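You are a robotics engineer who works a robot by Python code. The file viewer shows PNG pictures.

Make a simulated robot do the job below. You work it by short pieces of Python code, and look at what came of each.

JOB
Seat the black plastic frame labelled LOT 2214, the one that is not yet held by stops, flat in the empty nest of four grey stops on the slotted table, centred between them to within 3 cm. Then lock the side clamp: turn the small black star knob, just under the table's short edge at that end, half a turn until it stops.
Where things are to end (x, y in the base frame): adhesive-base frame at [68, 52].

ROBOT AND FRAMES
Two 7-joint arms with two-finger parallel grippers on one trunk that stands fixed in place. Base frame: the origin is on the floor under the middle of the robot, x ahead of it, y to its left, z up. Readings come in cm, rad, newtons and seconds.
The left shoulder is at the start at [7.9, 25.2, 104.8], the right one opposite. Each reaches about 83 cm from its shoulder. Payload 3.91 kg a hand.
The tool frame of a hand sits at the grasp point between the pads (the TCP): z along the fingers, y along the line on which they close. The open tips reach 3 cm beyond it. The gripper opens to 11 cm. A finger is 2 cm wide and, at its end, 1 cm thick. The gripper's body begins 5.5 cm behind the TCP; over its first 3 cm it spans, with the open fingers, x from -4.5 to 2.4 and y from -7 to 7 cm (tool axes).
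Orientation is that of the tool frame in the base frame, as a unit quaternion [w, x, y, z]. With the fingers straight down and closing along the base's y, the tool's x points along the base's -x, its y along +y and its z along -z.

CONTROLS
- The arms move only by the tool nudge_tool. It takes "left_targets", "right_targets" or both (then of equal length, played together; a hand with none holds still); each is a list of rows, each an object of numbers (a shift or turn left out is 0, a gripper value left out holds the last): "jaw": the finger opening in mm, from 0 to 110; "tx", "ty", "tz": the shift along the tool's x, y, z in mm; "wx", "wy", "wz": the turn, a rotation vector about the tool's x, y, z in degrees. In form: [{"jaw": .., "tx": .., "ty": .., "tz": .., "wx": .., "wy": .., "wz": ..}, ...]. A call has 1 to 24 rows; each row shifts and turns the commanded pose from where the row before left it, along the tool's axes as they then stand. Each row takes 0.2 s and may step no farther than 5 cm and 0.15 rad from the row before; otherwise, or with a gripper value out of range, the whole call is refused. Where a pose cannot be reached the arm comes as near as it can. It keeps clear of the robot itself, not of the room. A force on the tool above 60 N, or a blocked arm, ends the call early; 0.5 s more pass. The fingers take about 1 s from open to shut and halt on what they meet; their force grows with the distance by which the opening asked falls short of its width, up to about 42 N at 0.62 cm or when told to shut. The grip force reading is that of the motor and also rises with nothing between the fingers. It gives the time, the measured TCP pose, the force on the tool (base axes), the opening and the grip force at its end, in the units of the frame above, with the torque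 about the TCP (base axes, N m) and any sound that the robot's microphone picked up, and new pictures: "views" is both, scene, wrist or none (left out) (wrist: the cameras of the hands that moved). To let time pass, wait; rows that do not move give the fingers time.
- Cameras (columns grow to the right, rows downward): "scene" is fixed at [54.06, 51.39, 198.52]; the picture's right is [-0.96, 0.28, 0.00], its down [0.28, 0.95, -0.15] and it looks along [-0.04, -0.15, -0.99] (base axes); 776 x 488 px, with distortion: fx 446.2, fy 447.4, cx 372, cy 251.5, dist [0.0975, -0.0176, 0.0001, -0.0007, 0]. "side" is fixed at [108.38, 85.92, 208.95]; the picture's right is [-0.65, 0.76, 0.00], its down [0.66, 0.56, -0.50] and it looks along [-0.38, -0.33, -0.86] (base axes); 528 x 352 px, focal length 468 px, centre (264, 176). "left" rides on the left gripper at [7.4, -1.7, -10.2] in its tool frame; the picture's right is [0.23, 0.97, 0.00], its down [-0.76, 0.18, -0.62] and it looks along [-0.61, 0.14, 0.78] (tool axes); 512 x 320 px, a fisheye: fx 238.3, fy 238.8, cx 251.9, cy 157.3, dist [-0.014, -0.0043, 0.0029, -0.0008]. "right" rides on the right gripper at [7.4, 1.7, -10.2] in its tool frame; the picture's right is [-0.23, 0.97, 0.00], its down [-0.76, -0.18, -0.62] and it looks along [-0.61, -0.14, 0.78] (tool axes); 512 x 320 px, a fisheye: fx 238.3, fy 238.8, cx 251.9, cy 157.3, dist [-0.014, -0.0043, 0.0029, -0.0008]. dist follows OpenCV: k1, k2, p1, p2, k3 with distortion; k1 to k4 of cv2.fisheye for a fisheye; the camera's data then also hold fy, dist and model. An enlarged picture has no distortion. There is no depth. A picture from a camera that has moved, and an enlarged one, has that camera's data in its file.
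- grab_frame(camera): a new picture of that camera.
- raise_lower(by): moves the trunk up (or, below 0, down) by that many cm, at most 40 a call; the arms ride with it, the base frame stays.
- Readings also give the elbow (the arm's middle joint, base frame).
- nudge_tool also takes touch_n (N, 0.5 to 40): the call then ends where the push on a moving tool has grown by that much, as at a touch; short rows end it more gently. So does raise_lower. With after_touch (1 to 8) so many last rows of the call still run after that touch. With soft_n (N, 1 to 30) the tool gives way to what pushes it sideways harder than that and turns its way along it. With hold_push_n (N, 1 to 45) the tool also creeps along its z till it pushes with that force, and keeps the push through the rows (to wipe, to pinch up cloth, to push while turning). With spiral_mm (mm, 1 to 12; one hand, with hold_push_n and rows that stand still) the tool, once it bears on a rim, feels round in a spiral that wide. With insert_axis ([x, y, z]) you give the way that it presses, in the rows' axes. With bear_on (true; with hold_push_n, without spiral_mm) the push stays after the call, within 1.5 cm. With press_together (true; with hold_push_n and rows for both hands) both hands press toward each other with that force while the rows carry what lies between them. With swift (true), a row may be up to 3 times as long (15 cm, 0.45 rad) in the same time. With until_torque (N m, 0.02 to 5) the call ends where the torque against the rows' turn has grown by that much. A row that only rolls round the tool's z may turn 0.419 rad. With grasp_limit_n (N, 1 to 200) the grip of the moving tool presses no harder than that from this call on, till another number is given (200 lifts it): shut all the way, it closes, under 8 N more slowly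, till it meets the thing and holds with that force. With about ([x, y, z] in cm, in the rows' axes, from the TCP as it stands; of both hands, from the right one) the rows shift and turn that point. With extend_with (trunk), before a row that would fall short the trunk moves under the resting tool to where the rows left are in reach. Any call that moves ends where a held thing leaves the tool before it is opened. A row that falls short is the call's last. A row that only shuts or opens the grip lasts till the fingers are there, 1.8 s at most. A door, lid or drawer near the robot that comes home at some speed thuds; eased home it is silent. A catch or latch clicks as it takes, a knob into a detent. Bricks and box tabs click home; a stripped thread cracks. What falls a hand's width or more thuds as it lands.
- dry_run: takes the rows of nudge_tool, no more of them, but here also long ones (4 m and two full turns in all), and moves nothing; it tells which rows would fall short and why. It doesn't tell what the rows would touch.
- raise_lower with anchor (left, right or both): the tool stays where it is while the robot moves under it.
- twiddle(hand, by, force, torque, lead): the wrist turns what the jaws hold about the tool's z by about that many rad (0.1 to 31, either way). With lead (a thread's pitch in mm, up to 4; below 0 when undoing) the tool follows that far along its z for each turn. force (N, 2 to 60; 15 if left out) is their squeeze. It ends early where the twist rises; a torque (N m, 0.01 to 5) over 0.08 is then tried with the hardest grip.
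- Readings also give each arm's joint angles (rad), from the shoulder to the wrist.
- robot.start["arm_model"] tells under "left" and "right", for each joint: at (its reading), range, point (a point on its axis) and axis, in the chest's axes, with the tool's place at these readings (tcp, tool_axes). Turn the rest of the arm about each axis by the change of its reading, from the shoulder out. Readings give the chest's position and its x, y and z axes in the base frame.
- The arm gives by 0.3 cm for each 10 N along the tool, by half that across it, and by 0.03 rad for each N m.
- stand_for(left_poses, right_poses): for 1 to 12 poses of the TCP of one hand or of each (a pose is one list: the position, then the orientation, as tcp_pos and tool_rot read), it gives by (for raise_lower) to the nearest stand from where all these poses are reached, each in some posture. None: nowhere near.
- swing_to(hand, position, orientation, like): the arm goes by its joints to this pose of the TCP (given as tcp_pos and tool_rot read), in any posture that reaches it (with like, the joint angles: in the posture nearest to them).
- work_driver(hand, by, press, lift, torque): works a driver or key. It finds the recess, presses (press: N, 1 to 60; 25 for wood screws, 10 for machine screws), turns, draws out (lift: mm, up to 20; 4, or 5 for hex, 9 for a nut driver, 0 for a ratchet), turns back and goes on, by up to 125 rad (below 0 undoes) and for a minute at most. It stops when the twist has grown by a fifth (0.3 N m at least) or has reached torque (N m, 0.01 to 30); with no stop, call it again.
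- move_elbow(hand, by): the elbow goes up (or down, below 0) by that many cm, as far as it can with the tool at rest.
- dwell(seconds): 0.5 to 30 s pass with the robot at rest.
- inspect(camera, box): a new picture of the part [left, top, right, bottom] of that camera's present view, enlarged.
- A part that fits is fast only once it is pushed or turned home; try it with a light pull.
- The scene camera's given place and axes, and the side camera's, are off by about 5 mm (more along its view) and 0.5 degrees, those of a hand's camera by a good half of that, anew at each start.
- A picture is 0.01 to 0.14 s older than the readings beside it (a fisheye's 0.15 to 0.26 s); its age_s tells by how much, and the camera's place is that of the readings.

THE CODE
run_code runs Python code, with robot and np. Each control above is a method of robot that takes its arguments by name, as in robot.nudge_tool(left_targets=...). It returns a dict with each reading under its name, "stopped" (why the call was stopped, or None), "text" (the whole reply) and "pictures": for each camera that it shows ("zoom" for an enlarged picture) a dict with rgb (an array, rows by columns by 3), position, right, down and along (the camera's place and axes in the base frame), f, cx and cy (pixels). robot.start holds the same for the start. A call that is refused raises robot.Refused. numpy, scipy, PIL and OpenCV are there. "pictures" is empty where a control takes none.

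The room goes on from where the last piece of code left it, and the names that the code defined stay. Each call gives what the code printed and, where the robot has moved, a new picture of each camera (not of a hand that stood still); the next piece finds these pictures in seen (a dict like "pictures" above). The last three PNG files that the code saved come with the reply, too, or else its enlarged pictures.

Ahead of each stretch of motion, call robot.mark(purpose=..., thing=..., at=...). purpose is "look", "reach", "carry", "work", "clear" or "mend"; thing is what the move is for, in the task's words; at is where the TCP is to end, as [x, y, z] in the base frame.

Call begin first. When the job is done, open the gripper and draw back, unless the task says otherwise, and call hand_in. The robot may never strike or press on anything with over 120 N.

Request:
begin()

```text
The code runs in /workdir/runs/start0.
clock: 0.0
left_tcp_pos: [39.46, 44.82, 107.26]
left_tool_rot: [0.001, 0.0, 1.0, 0.001]
left_contact_force: [-0.2, -0.7, -0.4]
left_torque: [0.0, -0.01, -0.01]
left_finger_gap: 11.01
left_grasp_force: 0.0
left_joint angles: [0.513, 1.967, 0.44, 1.868, 2.066, -1.778, 0.45]
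left_elbow: [11.55, 55.39, 118.69]
right_tcp_pos: [43.05, 3.33, 110.27]
right_tool_rot: [-0.001, 0.0, 1.0, 0.0]
right_contact_force: [-0.5, 0.6, 0.8]
right_torque: [0.01, 0.02, 0.01]
right_finger_gap: 11.01
right_grasp_force: 0.1
right_joint angles: [2.489, 0.066, -1.222, 1.471, -1.244, 1.955, -1.613]
right_elbow: [39.13, -24.62, 116.89]
trunk travel left (down, up): [-30.9, 20.5]
chest position: [6.34, 0.0, 105.87]
chest axes: [[0.8376, 0.0, -0.5463], [0.0, 1.0, 0.0], [0.5463, 0.0, 0.8376]]
at 0 s; pictures: scene, right, left, side
```

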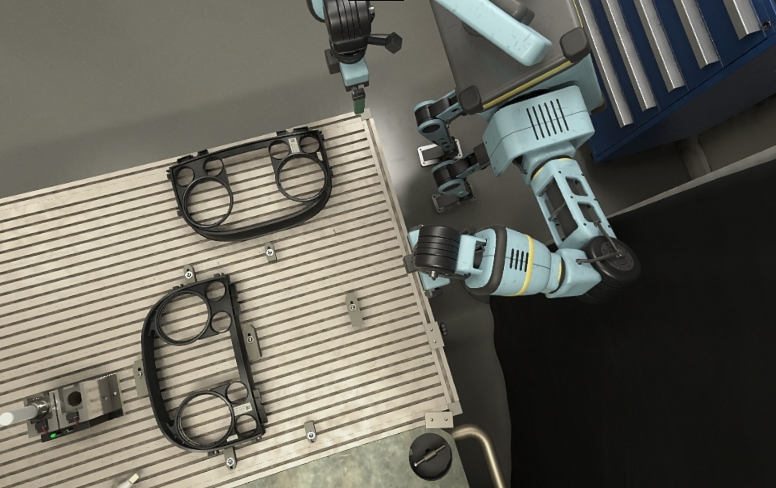

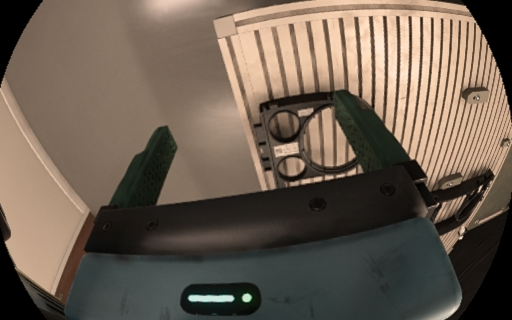

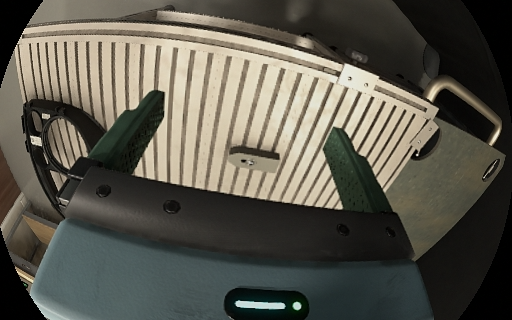

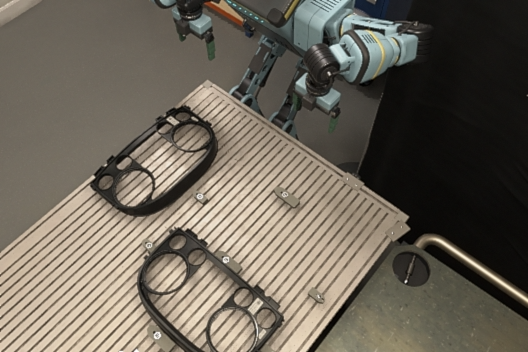

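```python
print(robot.start.keys())
for k,v in robot.start['pictures'].items():
    print(k, {a:(b if a!='rgb' else b.shape) for a,b in v.items()})
print(robot.start['arm_model'])
a=robot.inspect(camera='scene', box=[150,100,350,260])
b=robot.inspect(camera='scene', box=[230,220,480,470])
c=robot.inspect(camera='scene', box=[110,250,310,480])
print(a['text'])
print({k:(v if k!='rgb' else v.shape) for k,v in a['pictures']['zoom'].items()})
```

```text
dict_keys(['stopped', 'text', 'clock', 'left_tcp_pos', 'left_tool_rot', 'left_contact_force', 'left_torque', 'left_finger_gap', 'left_grasp_force', 'left_joint angles', 'left_elbow', 'right_tcp_pos', 'right_tool_rot', 'right_contact_force', 'right_torque', 'right_finger_gap', 'right_grasp_force', 'right_joint angles', 'right_elbow', 'trunk travel left (down, up)', 'chest position', 'chest axes', 'pictures', 'arm_model'])
scene {'position': array([ 54.06,  51.39, 198.52]), 'right': array([-0.96  ,  0.2801,  0.    ]), 'down': array([ 0.2768,  0.9485, -0.1538]), 'along': array([-0.0431, -0.1476, -0.9881]), 'f': 446.2, 'cx': 372.0, 'cy': 251.5, 'fy': 447.4, 'dist': array([ 0.0975, -0.0176,  0.0001, -0.0007,  0.    ]), 'model': 'radial', 'age_s': 0.074, 'rgb': (488, 776, 3)}
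right {'position': array([ 35.64,   5.07, 120.53]), 'right': array([2.284e-01, 9.735e-01, 7.000e-04]), 'down': array([ 0.7613, -0.179 ,  0.6232]), 'along': array([ 0.6068, -0.1418, -0.7821]), 'f': 238.3, 'cx': 251.9, 'cy': 157.3, 'fy': 238.8, 'dist': array([-0.014 , -0.0043,  0.0029, -0.0008]), 'model': 'fisheye', 'age_s': 0.227, 'rgb': (320, 512, 3)}
left {'position': array([ 32.07,  43.04, 117.37]), 'right': array([-2.275e-01,  9.738e-01, -7.000e-04]), 'down': array([0.7613, 0.1783, 0.6234]), 'along': array([ 0.6072,  0.1412, -0.7819]), 'f': 238.3, 'cx': 251.9, 'cy': 157.3, 'fy': 238.8, 'dist': array([-0.014 , -0.0043,  0.0029, -0.0008]), 'model': 'fisheye', 'age_s': 0.234, 'rgb': (320, 512, 3)}
side {'position': array([108.38,  85.92, 208.95]), 'right': array([-0.6485,  0.7612,  0.    ]), 'down': array([ 0.6583,  0.5608, -0.5021]), 'along': array([-0.3822, -0.3256, -0.8648]), 'f': 468.3, 'cx': 264.0, 'cy': 176.0, 'age_s': 0.088, 'rgb': (352, 528, 3)}
{'left': {'at': [0.51348, 1.96681, 0.43895, 1.86698, 2.06647, -1.77814, 0.45099], 'range': [[-1.15192, 2.96706], [-0.40143, 2.56563], [-2.56563, 2.56563], [0.03491, 2.51327], [-2.86234, 2.86234], [-2.00713, 2.00713], [-3.00197, 3.00197]], 'point': [[2.0, 18.2, 0.0], [2.0, 25.2, 0.0], [0.11, 34.41, 3.36], [-2.52, 55.41, 13.54], [3.6, 53.73, 21.62], [16.67, 44.83, 35.28], [19.67, 44.83, 30.68]], 'axis': [[0.0, -1.0, 0.0], [0.8711, 0.0, 0.4912], [0.1895, -0.9226, -0.336], [0.7804, 0.3492, -0.5186], [-0.6252, 0.4261, -0.6539], [-0.3647, -0.9002, -0.2379], [-0.5465, 0.0001, 0.8374]], 'slides': [False, False, False, False, False, False, False], 'tcp': [27.05, 44.82, 19.37], 'tool_axes': [[-0.8374, -0.0005, -0.5465], [-0.0004, 1.0, -0.0003], [0.5465, -0.0001, -0.8374]]}, 'right': {'at': [2.48901, 0.06615, -1.22225, 1.47079, -1.24442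, 1.95425, -1.61216], 'range': [[-1.15192, 2.96706], [-0.40143, 2.56563], [-2.56563, 2.56563], [0.03491, 2.51327], [-2.86234, 2.86234], [-2.00713, 2.00713], [-3.00197, 3.00197]], 'point': [[2.0, -18.2, 0.0], [2.0, -25.2, 0.0], [8.05, -25.86, 7.92], [21.46, -24.59, 27.16], [21.65, -15.96, 32.74], [18.06, 3.4, 39.73], [21.06, 3.4, 35.12]], 'axis': [[0.0, -1.0, 0.0], [0.7946, 0.0, -0.6072], [0.6058, -0.0661, 0.7928], [-0.7605, -0.3408, 0.5527], [-0.172, 0.9265, 0.3347], [-0.8369, 0.0418, -0.5458], [0.5463, 0.0001, -0.8376]], 'slides': [False, False, False, False, False, False, False], 'tcp': [28.43, 3.4, 23.81], 'tool_axes': [[-0.8376, 0.0005, -0.5463], [0.0004, 1.0, 0.0003], [0.5463, 0.0001, -0.8376]]}}
3.09 times; it has an f, cx and cy of its own
{'position': array([ 54.06,  51.39, 198.52]), 'right': array([-0.96  ,  0.2801,  0.    ]), 'down': array([ 0.2768,  0.9485, -0.1538]), 'along': array([-0.0431, -0.1476, -0.9881]), 'f': 1376.6, 'cx': 756.2, 'cy': 461.1, 'age_s': 0.074, 'rgb': (487, 776, 3)}
at 0 s; pictures: 002_zoom.png, 003_zoom.png, 004_zoom.png
```

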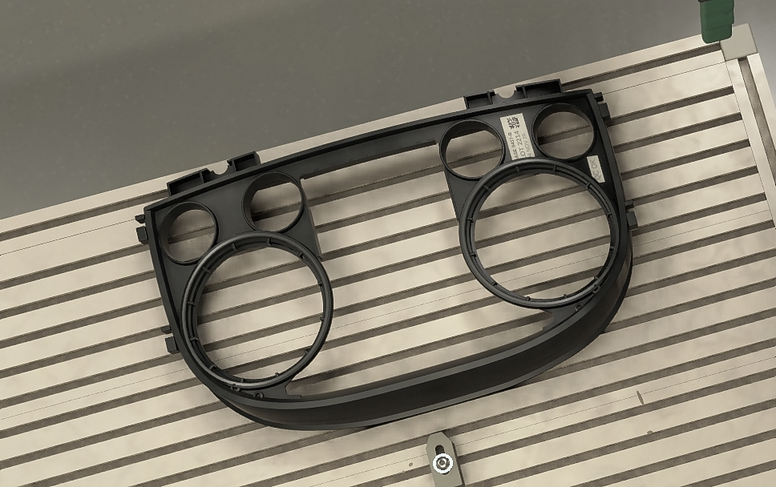

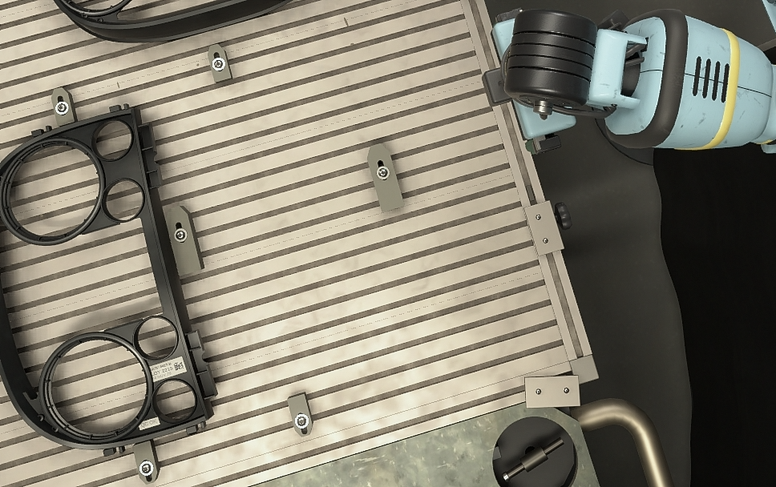

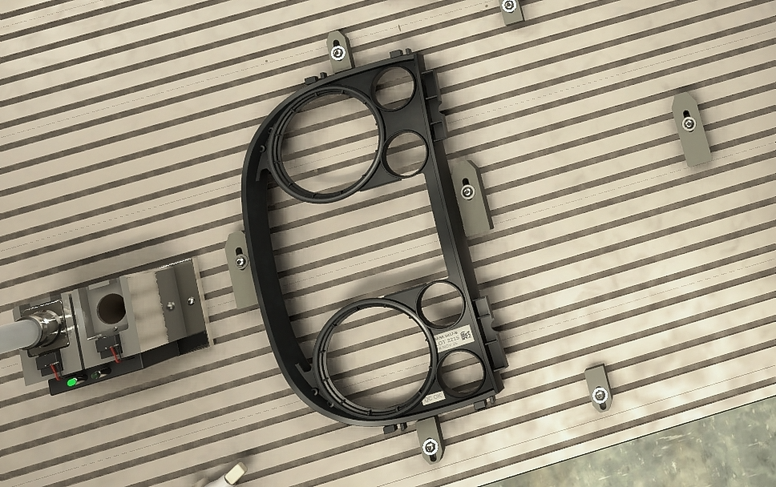

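```python
import cv2
from PIL import Image
from scipy.spatial.transform import Rotation as Rot
def ray(p,u,v):
    fx=p['f']; fy=p.get('fy',fx)
    K=np.array([[fx,0,p['cx']],[0,fy,p['cy']],[0,0,1.]])
    pt=np.array([[[u,v]]],float)
    if p.get('model')=='fisheye':
        xy=cv2.fisheye.undistortPoints(pt,K,np.array(p['dist'],float))[0,0]
    elif p.get('model')=='radial':
        xy=cv2.undistortPoints(pt,K,np.array(p['dist'],float))[0,0]
    else:
        xy=np.array([(u-p['cx'])/fx,(v-p['cy'])/fy])
    d=np.array(p['right'])*xy[0]+np.array(p['down'])*xy[1]+np.array(p['along'])
    return np.array(p['position'],float), d/np.linalg.norm(d)
def onz(p,u,v,z):
    o,d=ray(p,u,v); return o+d*(z-o[2])/d[2]
def tri(*obs):
    A=np.zeros((3,3));b=np.zeros(3);rs=[]
    for p,u,v in obs:
        o,d=ray(p,u,v);M=np.eye(3)-np.outer(d,d);A+=M;b+=M@o;rs.append((o,M))
    X=np.linalg.solve(A,b)
    return X,[round(float(np.linalg.norm(M@(X-o))),2) for o,M in rs]
def proj(p,X):
    X=np.atleast_2d(np.array(X,float))-np.array(p['position'])
    c=np.stack([X@p['right'],X@p['down'],X@p['along']],1)
    fx=p['f']; fy=p.get('fy',fx)
    K=np.array([[fx,0,p['cx']],[0,fy,p['cy']],[0,0,1.]])
    if p.get('model')=='fisheye':
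        return cv2.fisheye.projectPoints(c[:,None,:],np.zeros(3),np.zeros(3),K,np.array(p['dist'],float))[0][:,0]
    D=np.array(p['dist'],float) if p.get('model')=='radial' else np.zeros(5)
    return cv2.projectPoints(c,np.zeros(3),np.zeros(3),K,D)[0][:,0]
np.set_printoptions(precision=2,suppress=True)
A=a['pictures']['zoom'];B=b['pictures']['zoom'];C=c['pictures']['zoom']
def Z(cam,box): return robot.inspect(camera=cam,box=box)['pictures']['zoom']
s1=Z('side',[80,95,240,225])
s2=Z('side',[180,170,400,320])
s3=Z('scene',[265,120,345,180])
```

```text
at 0 s; pictures: 005_zoom.png, 006_zoom.png, 007_zoom.png
```

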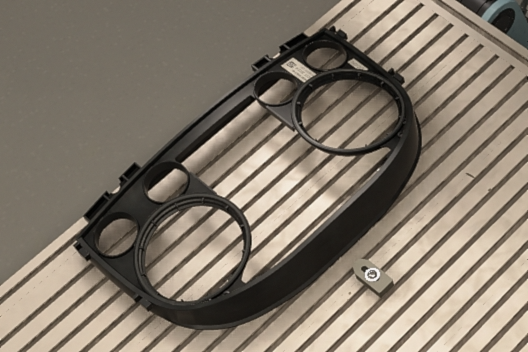

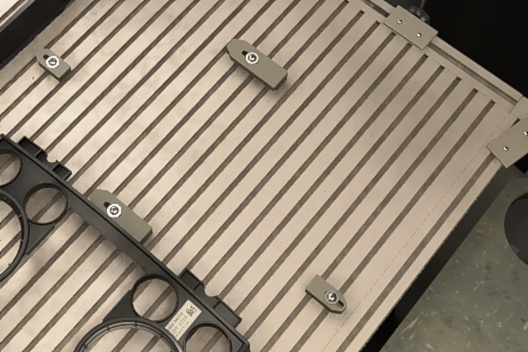

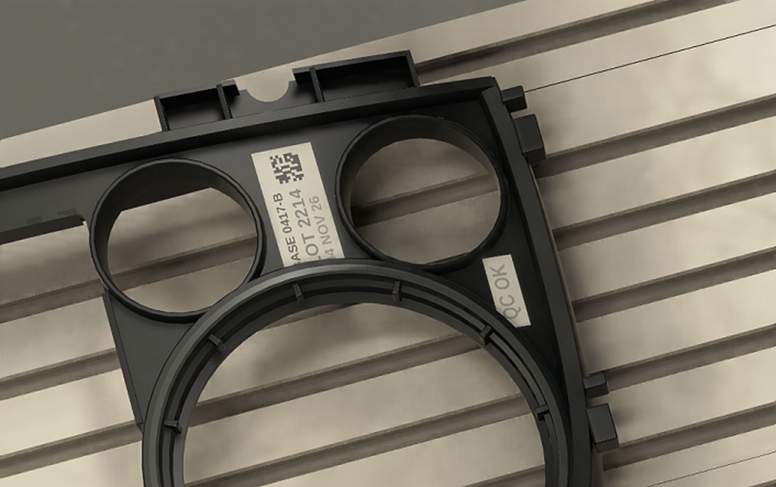

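```python
P0=robot.start['pictures']
print('stop -y',tri((B,218,64),(s2,52,61)))
print('stop -x',tri((B,383,172),(s2,251,57)), tri((B,383,172),(s2,251,57),(P0['left'],250,161)))
print('stop +y',tri((B,301,421),(s2,331,297)))
print('stop +x',tri((B,180,235),(s2,114,210)))
print('plate screws',tri((B,538,217),(s2,401,22)),tri((B,545,240),(s2,419,36)))
print('plate2 screws',tri((B,538,391),(s2,506,149)),tri((B,565,391),(s2,524,133)))
k1=Z('scene',[410,305,470,355])
k2=Z('side',[325,155,385,205])
k3=Z('left',[320,35,400,105])
```

```text
stop -y (array([72.96, 29.4 , 88.73]), [1.44, 1.44])
stop -x (array([56.83, 47.99, 88.97]), [1.41, 1.41]) (array([56.44, 47.96, 87.6 ]), [1.68, 1.21, 0.5])
stop +y (array([74.13, 73.41, 88.18]), [1.48, 1.48])
stop +x (array([82.38, 48.48, 89.17]), [1.5, 1.5])
plate screws (array([39.89, 58.72, 87.05]), [1.58, 1.58]) (array([39.87, 61.61, 86.67]), [1.54, 1.54])
plate2 screws (array([46.03, 78.45, 86.74]), [1.57, 1.57]) (array([43.01, 79.12, 87.18]), [1.43, 1.43])
at 0 s; pictures: 008_zoom.png, 009_zoom.png, 010_zoom.png
```

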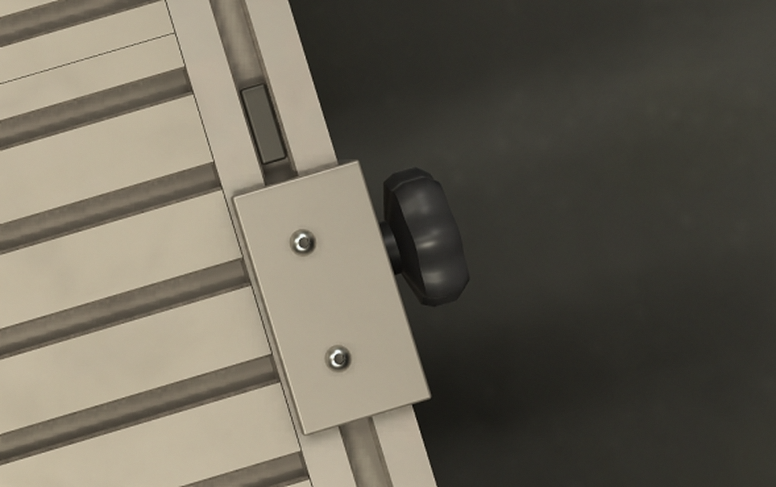

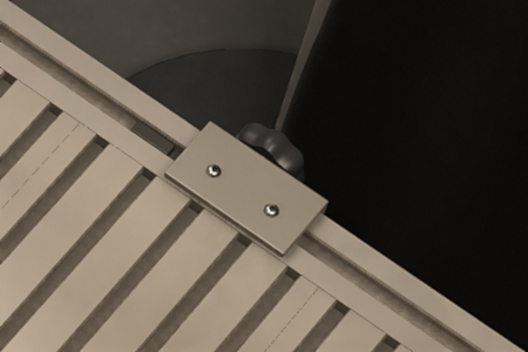

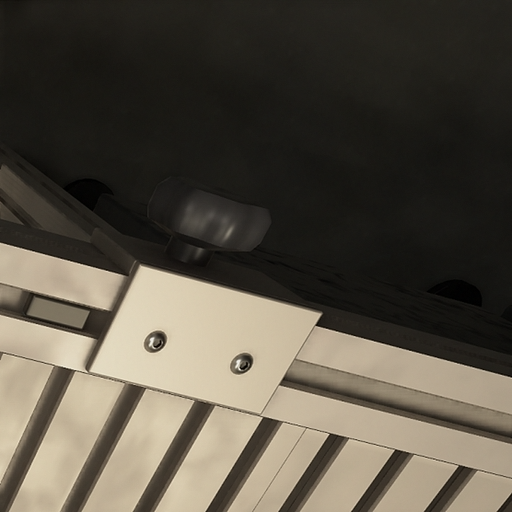

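```python
r1=Z('right',[240,80,370,200])
r2=Z('right',[420,70,512,200])
r3=Z('right',[200,0,300,80])
print({k:(v if k!='rgb' else v.shape) for k,v in r1.items()})
```

```text
{'position': array([ 35.64,   5.07, 120.53]), 'right': array([0.23, 0.97, 0.  ]), 'down': array([ 0.76, -0.18,  0.62]), 'along': array([ 0.61, -0.14, -0.78]), 'f': 827.5, 'cx': 42.8, 'cy': 327.0, 'age_s': 0.227, 'rgb': (512, 512, 3)}
at 0 s; pictures: 011_zoom.png, 012_zoom.png, 013_zoom.png
```

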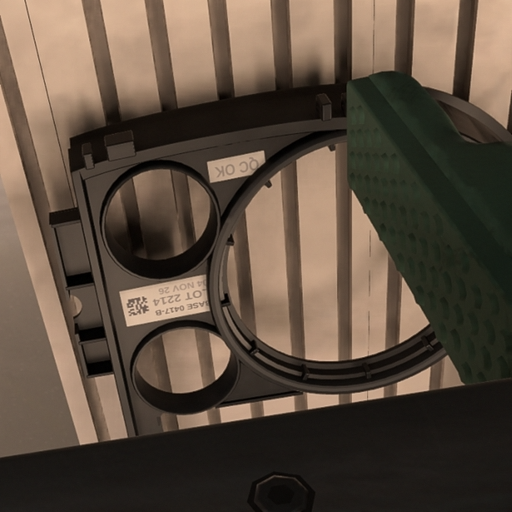

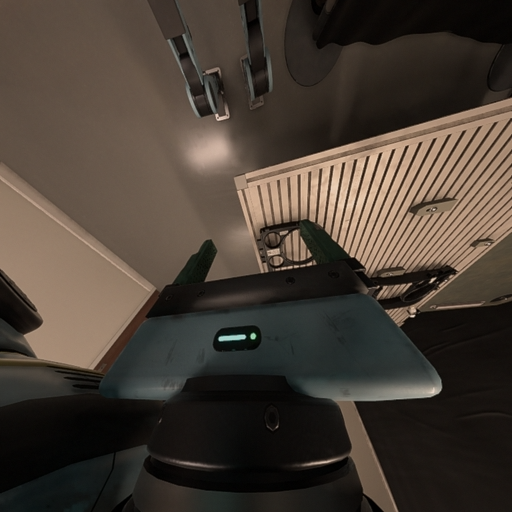

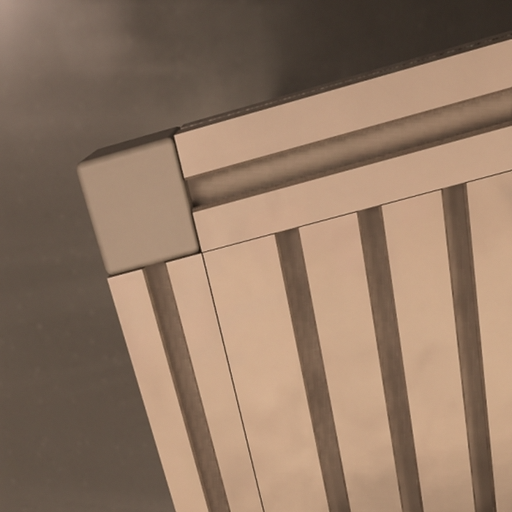

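```python
l1=Z('left',[10,90,130,220])
l2=Z('left',[215,125,295,195])
l3=Z('left',[390,65,470,165])
```

```text
at 0 s; pictures: 014_zoom.png, 015_zoom.png, 016_zoom.png
```

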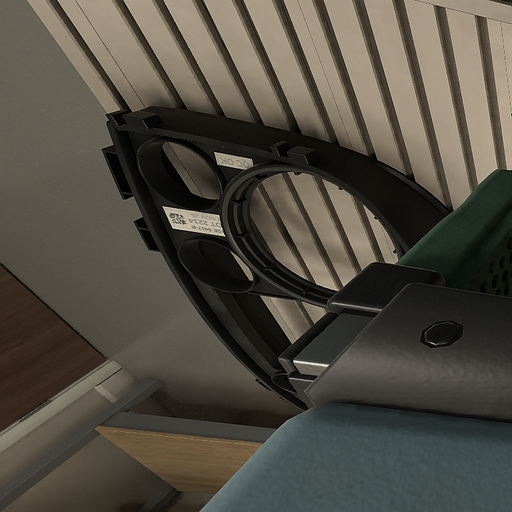

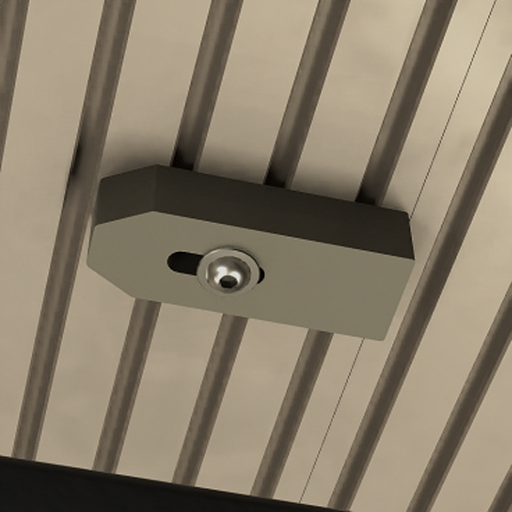

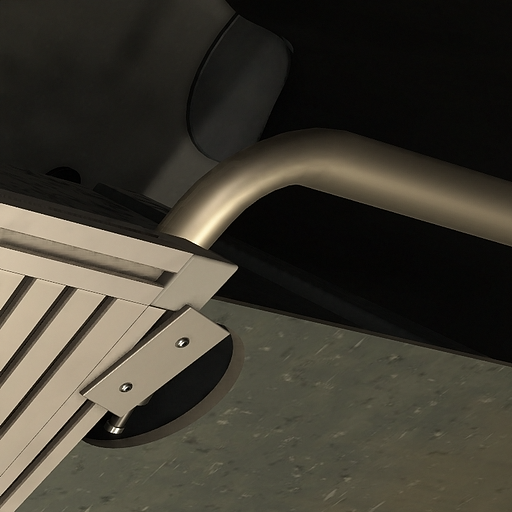

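```python
g1=Z('scene',[320,70,400,130])
g2=Z('side',[160,10,240,100])
g3=Z('side',[280,85,350,145])
```

```text
at 0 s; pictures: 017_zoom.png, 018_zoom.png, 019_zoom.png
```

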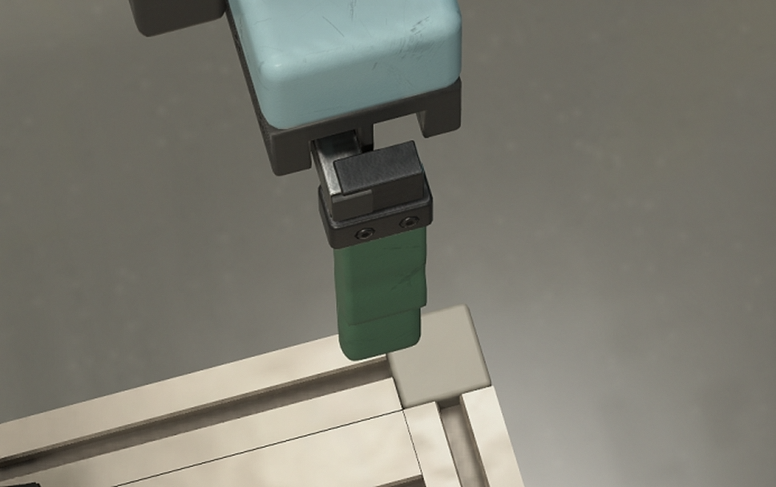

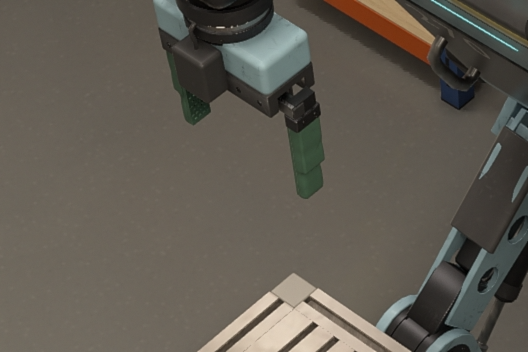

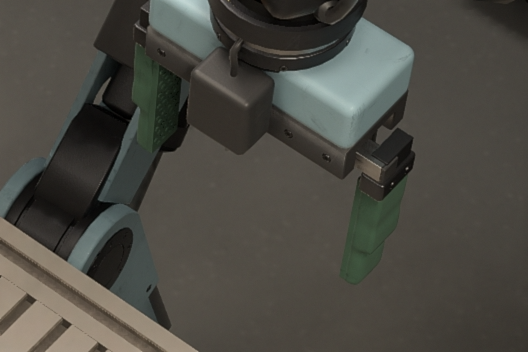

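```python
from scipy.optimize import least_squares
for p in (A,B,C,s3,k1,g1): p['cam']='scene'
for p in (s1,s2,k2,g2,g3): p['cam']='side'
for p in (k3,l1,l2,l3): p['cam']='left'
for p in (r1,r2,r3): p['cam']='right'
for k in P0: P0[k]['cam']=k
pts={
'cin':[(g1,403,409),(r3,201,252),(g2,295,308)],
'cout':[(g1,468,305),(r3,77,163),(g2,294,273)],
'sx-':[(B,383,172),(s2,251,57),(l2,229,281)],
'sy-':[(B,218,64),(s2,52,61),(A,442,463),(s1,372,274)],
'sy+':[(B,301,421),(s2,331,297)],
'sx+':[(B,180,235),(s2,114,210)],
'ps1':[(k1,303,242),(k2,213,171),(k3,157,345)],
'ps2':[(k1,338,358),(k2,271,210),(k3,245,367)],
'pc1':[(k1,234,197),(k2,165,172),(k3,88,370)],
'pc2':[(k1,358,161),(k2,209,122),(k3,137,263)],
'pc3':[(k1,430,398),(k2,327,201),(k3,322,313)],
'pc4':[(k1,305,434),(k2,285,252),(k3,260,414)],
'q1':[(B,538,391),(s2,506,149),(l3,126,388)],
'q2':[(B,565,391),(s2,524,133),(l3,183,343)],
'qr':[(s3,286,167),(r1,138,305),(l1,177,218),(s1,291,63)],
'qc':[(s3,506,290),(r1,236,166),(l1,234,161)],
}
known=[((43.05,9.83,107.27),g1,382,353),((43.05,9.83,107.27),g2,314,193),((39.46,51.32,104.26),g3,365,273)]
cams=['scene','side','left','right']
CAL={c:np.zeros(6) for c in cams}
def corr(p,cal=None):
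    d=(cal or CAL)[p['cam']]
    q=dict(p)
    M=np.stack([p['right'],p['down'],p['along']],1)
    q['position']=np.array(p['position'])+M@d[:3]
    M2=M@Rot.from_rotvec(np.radians(d[3:])).as_matrix()
    q['right'],q['down'],q['along']=M2.T
    return q
def BA(pts,known,extra=None):
    names=list(pts)
    X0=np.array([tri(*pts[n])[0] for n in names])
    def res(x):
        cal={c:x[6*i:6*i+6] for i,c in enumerate(cams)}
        X=dict(zip(names,x[24:].reshape(-1,3)));r=[]
        for n in names:
            for p,u,v in pts[n]:
                o,d=ray(corr(p,cal),u,v);e=X[n]-o;r+=list((e-d*(e@d))/0.07)
        for Xk,p,u,v in known:
            o,d=ray(corr(p,cal),u,v);e=np.array(Xk)-o;r+=list((e-d*(e@d))/0.25)
        for c in cams:
            s=1 if c in('scene','side') else 0.55
            r+=list(cal[c]/(s*np.array([.5,.5,.9,.5,.5,.5])))
        r+=[(X['pc1'][2]-X['pc3'][2])/.05,(X['sy-'][2]-X['sy+'][2])/.1,(X['sx-'][2]-X['sx+'][2])/.1]
        if extra: r+=extra(X)
        return np.array(r)
    s=least_squares(res,np.r_[np.zeros(24),X0.ravel()])
    return {c:s.x[6*i:6*i+6] for i,c in enumerate(cams)},dict(zip(names,s.x[24:].reshape(-1,3))),s
CAL,XP,s=BA(pts,known)
print(s.cost);print(CAL)
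for n in XP: print(n,XP[n],tri(*[(corr(p),u,v) for p,u,v in pts[n]])[1])
for Xk,p,u,v in known: print(proj(corr(p),Xk),proj(p,Xk),u,v)
```

```text
15.053064636274335
{'scene': array([ 0.52,  0.43, -0.24, -0.4 ,  0.74, -0.21]), 'side': array([-0.08, -0.23, -0.09, -0.04, -0.21,  0.1 ]), 'left': array([ 0.12,  0.03, -0.05,  0.08, -0.03, -0.05]), 'right': array([-0.03, -0.02, -0.09,  0.  , -0.04,  0.05])}
cin [40.37  1.93 85.69] [0.03, 0.02, 0.04]
cout [37.38 -1.02 85.48] [0.01, 0.01, 0.01]
sx- [56.05 48.49 88.19] [0.07, 0.07, 0.06]
sy- [72.3  29.62 87.38] [0.02, 0.04, 0.03, 0.06]
sy+ [73.42 74.09 87.38] [0.0, 0.0]
sx+ [81.79 48.96 88.17] [0.03, 0.03]
ps1 [38.99 59.2  86.38] [0.05, 0.03, 0.03]
ps2 [38.98 62.2  86.44] [0.04, 0.03, 0.03]
pc1 [40.27 57.61 86.19] [0.02, 0.01, 0.02]
pc2 [36.97 57.6  86.08] [0.05, 0.01, 0.05]
pc3 [36.99 63.75 86.19] [0.03, 0.01, 0.02]
pc4 [40.27 63.74 86.25] [0.02, 0.08, 0.06]
q1 [45.15 79.12 86.29] [0.08, 0.08, 0.03]
q2 [41.94 79.84 86.39] [0.12, 0.12, 0.1]
qr [59.2   4.04 89.8 ] [0.06, 0.02, 0.03, 0.05]
qc [53.71  9.3  88.55] [0.02, 0.01, 0.02]
[[381.08 352.79]] [[445.77 395.69]] 382 353
[[314.62 191.29]] [[307.41 188.62]] 314 193
[[369.74 274.65]] [[358.35 272.16]] 365 273
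at 0 s; pictures: none, as the robot has not moved
```

```python
def Z(cam,box):
    p=robot.inspect(camera=cam,box=box)['pictures']['zoom']; p['cam']=cam; return p
f1=Z('scene',[160,135,290,245])
f2=Z('scene',[220,175,330,245])
f3=Z('scene',[200,120,310,190])
```

```text
at 0 s; pictures: 020_zoom.png, 021_zoom.png, 022_zoom.png
```

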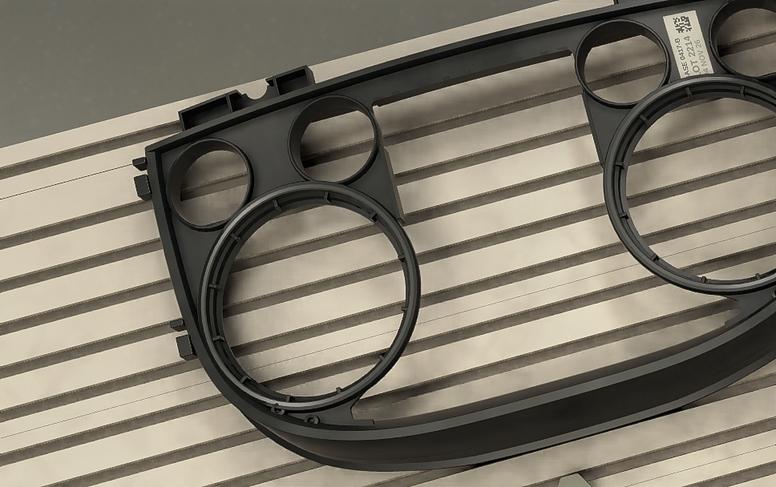

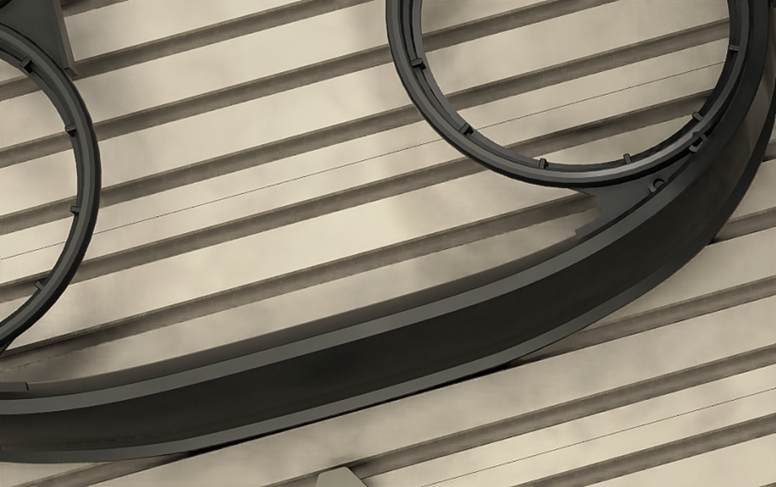

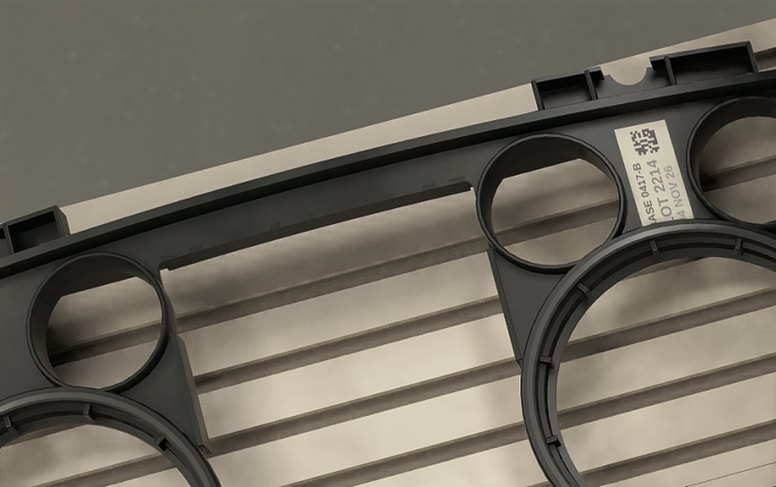

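```python
f4=Z('side',[85,150,190,220])
f5=Z('side',[125,100,230,170])
f6=Z('side',[125,220,300,352])
```

```text
at 0 s; pictures: 023_zoom.png, 024_zoom.png, 025_zoom.png
```

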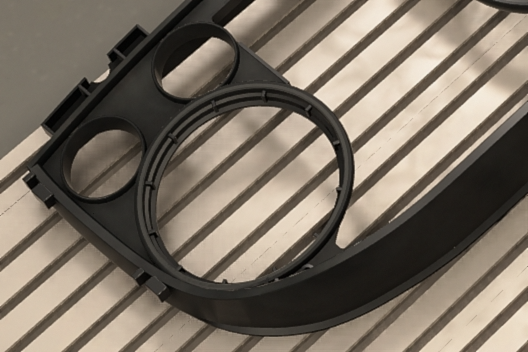

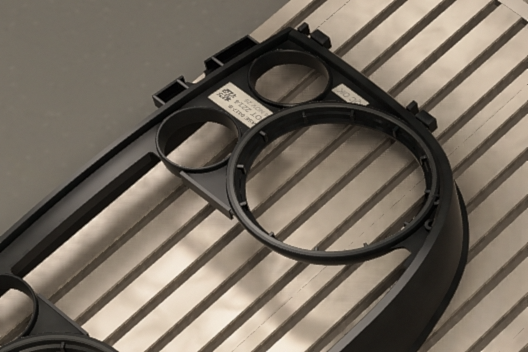

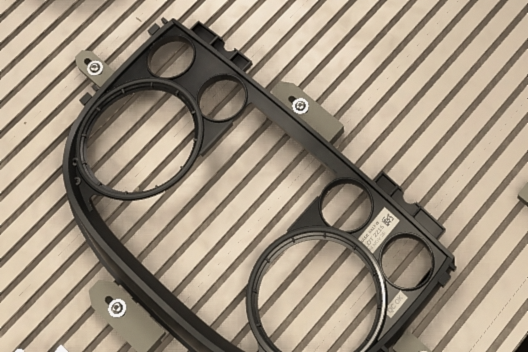

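```python
def T(*obs): return tri(*[(corr(p),u,v) for p,u,v in obs])
print('corner +x top',T((f1,146,148),(f4,28,167)))
print('corner -x top',T((s3,495,78),(f5,289,27),(r1,73,171),(l1,108,122)))
print('tab1 +x outer',T((f1,179,113),(f4,42,125)))
print('tab1 -x outer',T((f1,309,65),(f4,138,25)))
print('tab2 +x outer',T((s3,155,97),(f5,152,96),(r1,88,376)))
print('tab2 -x outer',T((s3,410,51),(f5,249,35),(r1,49,223)))
print('boss',T((f2,657,184),(f5,430,221)))
print('window corner',T((f1,373,105),(f4,214,17)), T((f3,471,180),(f5,153,152)))
def rect(p,z,xr,yr,s=20,gain=1):
    q=corr(p)
    xs=np.arange(xr[0],xr[1],1/s);ys=np.arange(yr[1],yr[0],-1/s)
    X,Y=np.meshgrid(xs,ys)
    uv=proj(q,np.stack([X.ravel(),Y.ravel(),np.full(X.size,z)],1)).reshape(*X.shape,2).astype(np.float32)
    im=cv2.remap(np.ascontiguousarray(p['rgb']),uv[...,0],uv[...,1],cv2.INTER_CUBIC)
    im=(255*(im/255.)**(1/gain)).astype(np.uint8)
    for x in range(int(np.ceil(xr[0]/5))*5,int(xr[1])+1,5):
        u=int((x-xr[0])*s);cv2.line(im,(u,0),(u,im.shape[0]),(0,200,255),1);cv2.putText(im,str(x),(u+2,12),0,.45,(255,0,0),1)
    for y in range(int(np.ceil(yr[0]/5))*5,int(yr[1])+1,5):
        v=int((yr[1]-y)*s);cv2.line(im,(0,v),(im.shape[1],v),(0,200,255),1);cv2.putText(im,str(y),(2,v-2),0,.45,(255,0,0),1)
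    return im
Image.fromarray(rect(A,90.5,(46,96),(-5,32),gain=1.6)).save('ra.png')
Image.fromarray(rect(s1,90.5,(46,96),(-5,32),gain=1.6)).save('rb.png')
N=Z('scene',[100,235,400,485])
Image.fromarray(rect(N,87.3,(50,115),(24,82),s=16,gain=1.4)).save('rc.png')
```

```text
corner +x top (array([90.46,  2.36, 88.37]), [0.05, 0.05])
corner -x top (array([52.31,  2.46, 88.61]), [0.09, 0.08, 0.01, 0.05])
tab1 +x outer (array([88.13,  0.95, 88.66]), [0.03, 0.03])
tab1 -x outer (array([80.1 ,  0.74, 89.86]), [0.02, 0.02])
tab2 +x outer (array([62.58,  0.97, 90.27]), [0.03, 0.03, 0.01])
tab2 -x outer (array([54.56,  0.92, 88.64]), [0.01, 0.06, 0.05])
boss (array([58.14, 20.88, 90.27]), [0.02, 0.02])
window corner (array([76.99,  4.41, 90.75]), [0.02, 0.02]) (array([65.54,  4.1 , 90.26]), [0.09, 0.09])
at 0 s; pictures: ra.png, rb.png, rc.png
```

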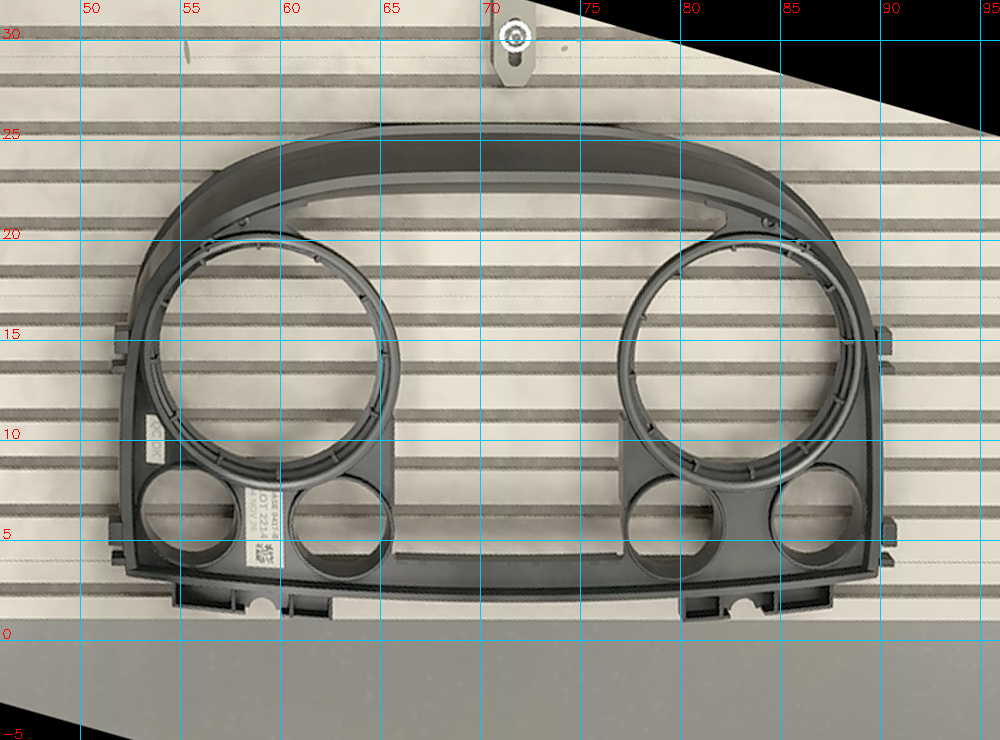

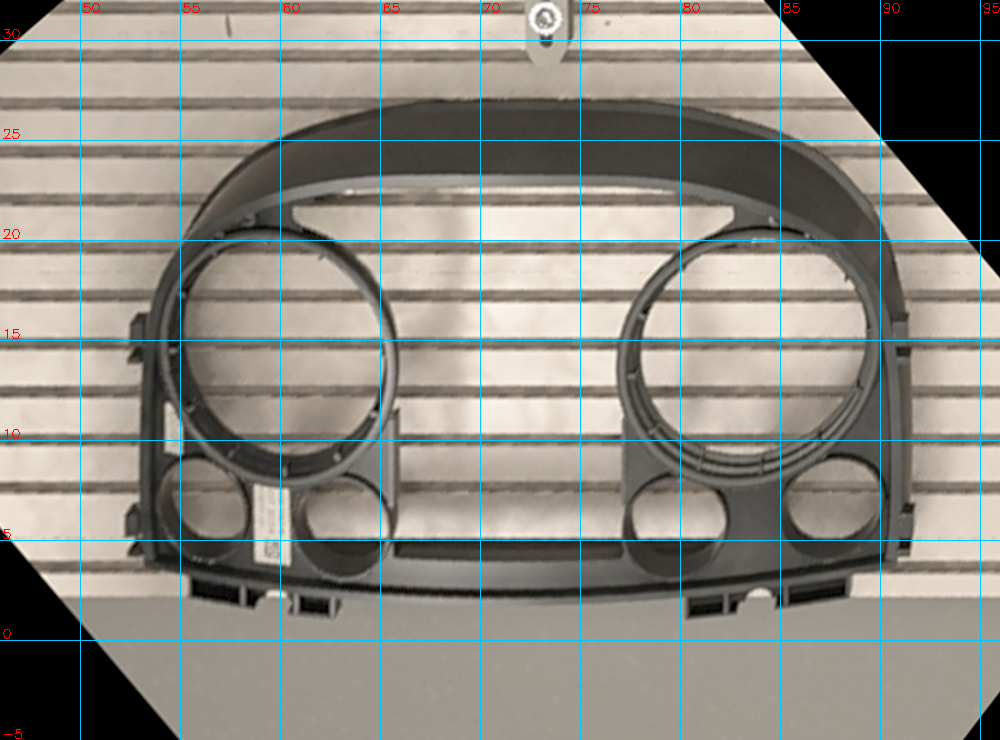

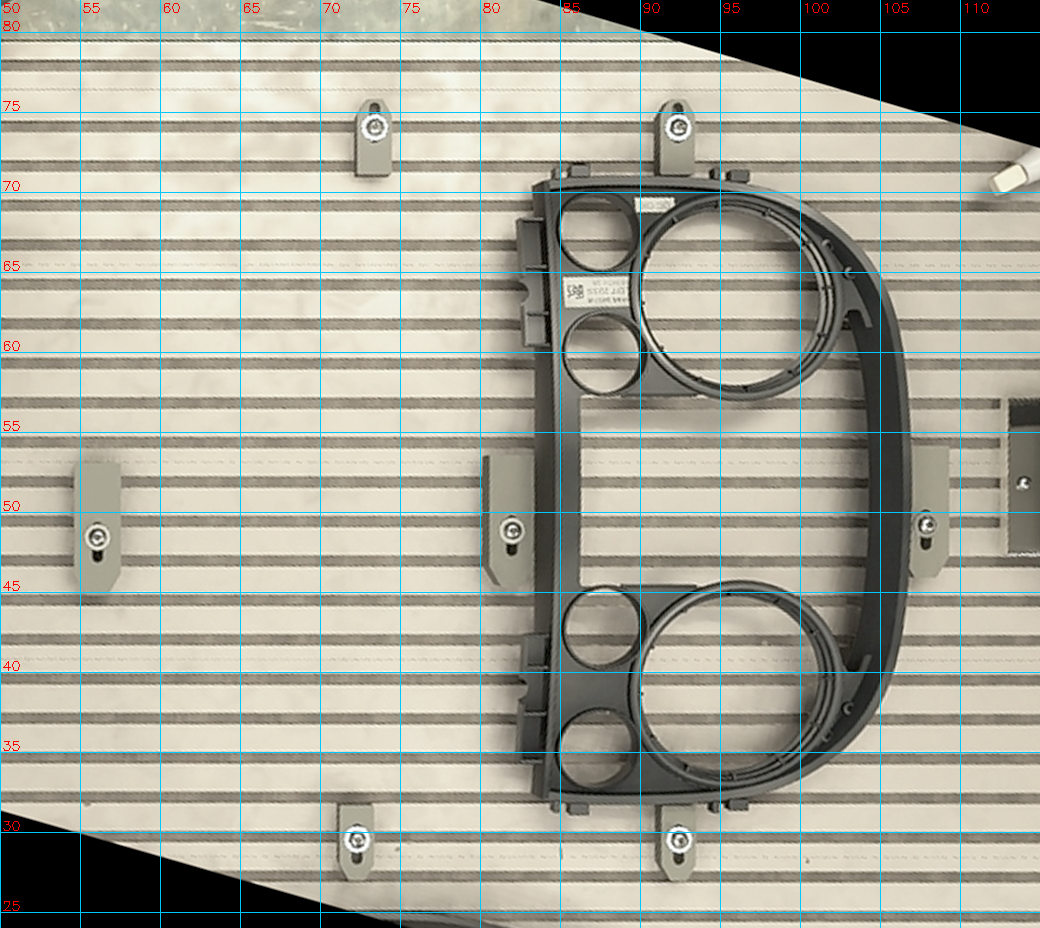

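```python
n1=Z('scene',[215,300,300,380])
n2=Z('scene',[110,335,190,415])
n3=Z('scene',[315,270,395,345])
```

```text
at 0 s; pictures: 027_zoom.png, 028_zoom.png, 029_zoom.png
```

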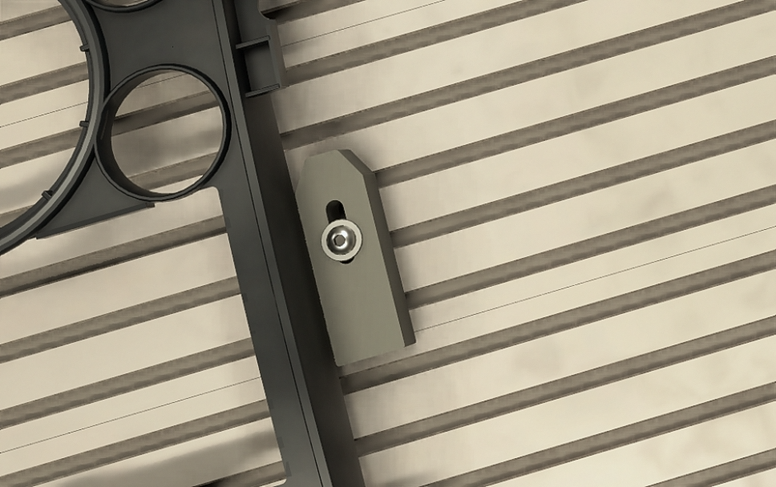

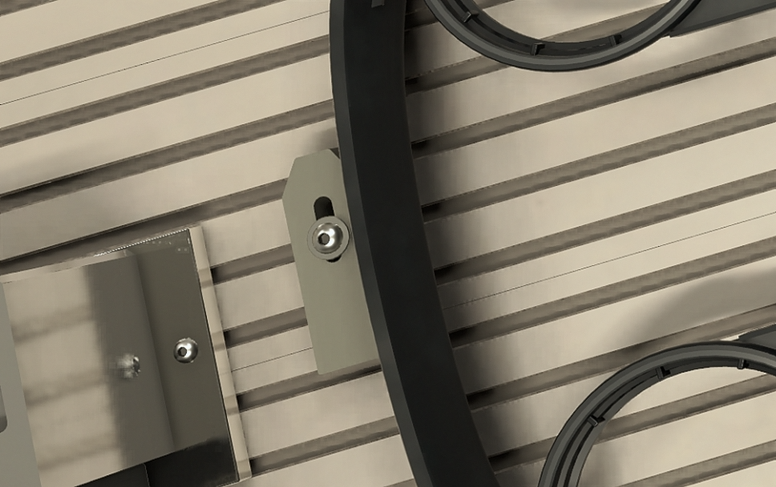

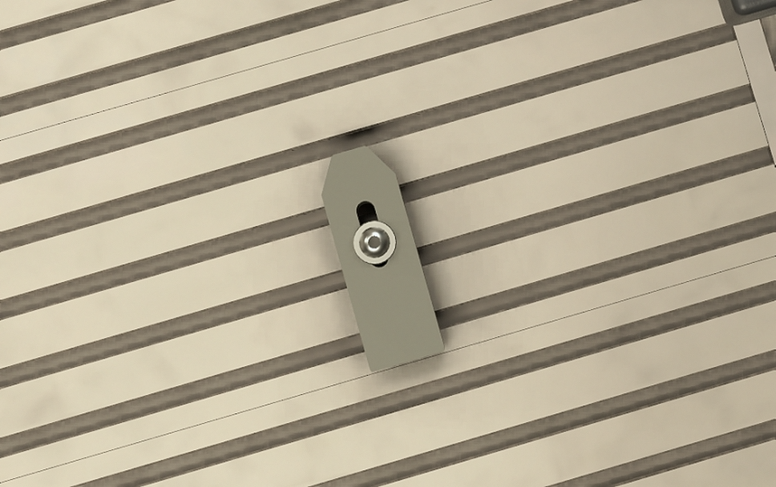

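```python
n4=Z('side',[195,235,270,290])
n5=Z('side',[125,295,200,350])
n6=Z('side',[255,170,325,225])
```

```text
at 0 s; pictures: 030_zoom.png, 031_zoom.png, 032_zoom.png
```

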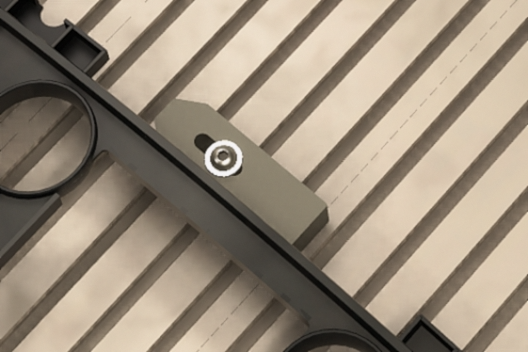

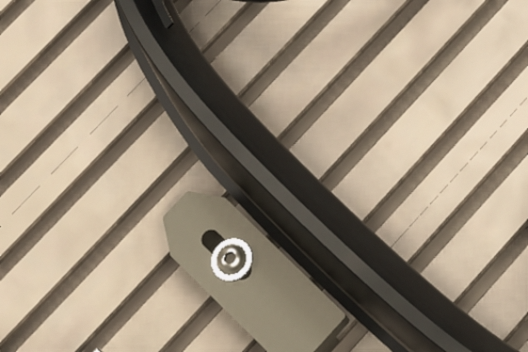

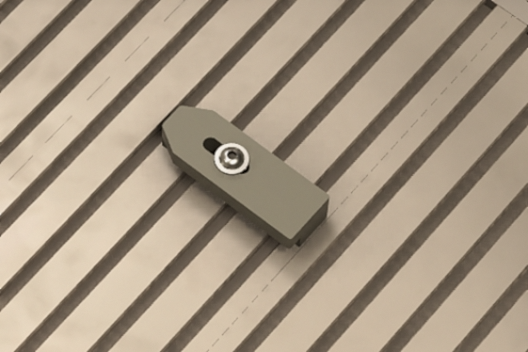

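```python
n7=Z('scene',[165,230,290,305])
n8=Z('scene',[200,405,328,480])
n9=Z('side',[135,185,220,270])
```

```text
at 0 s; pictures: 033_zoom.png, 034_zoom.png, 035_zoom.png
```

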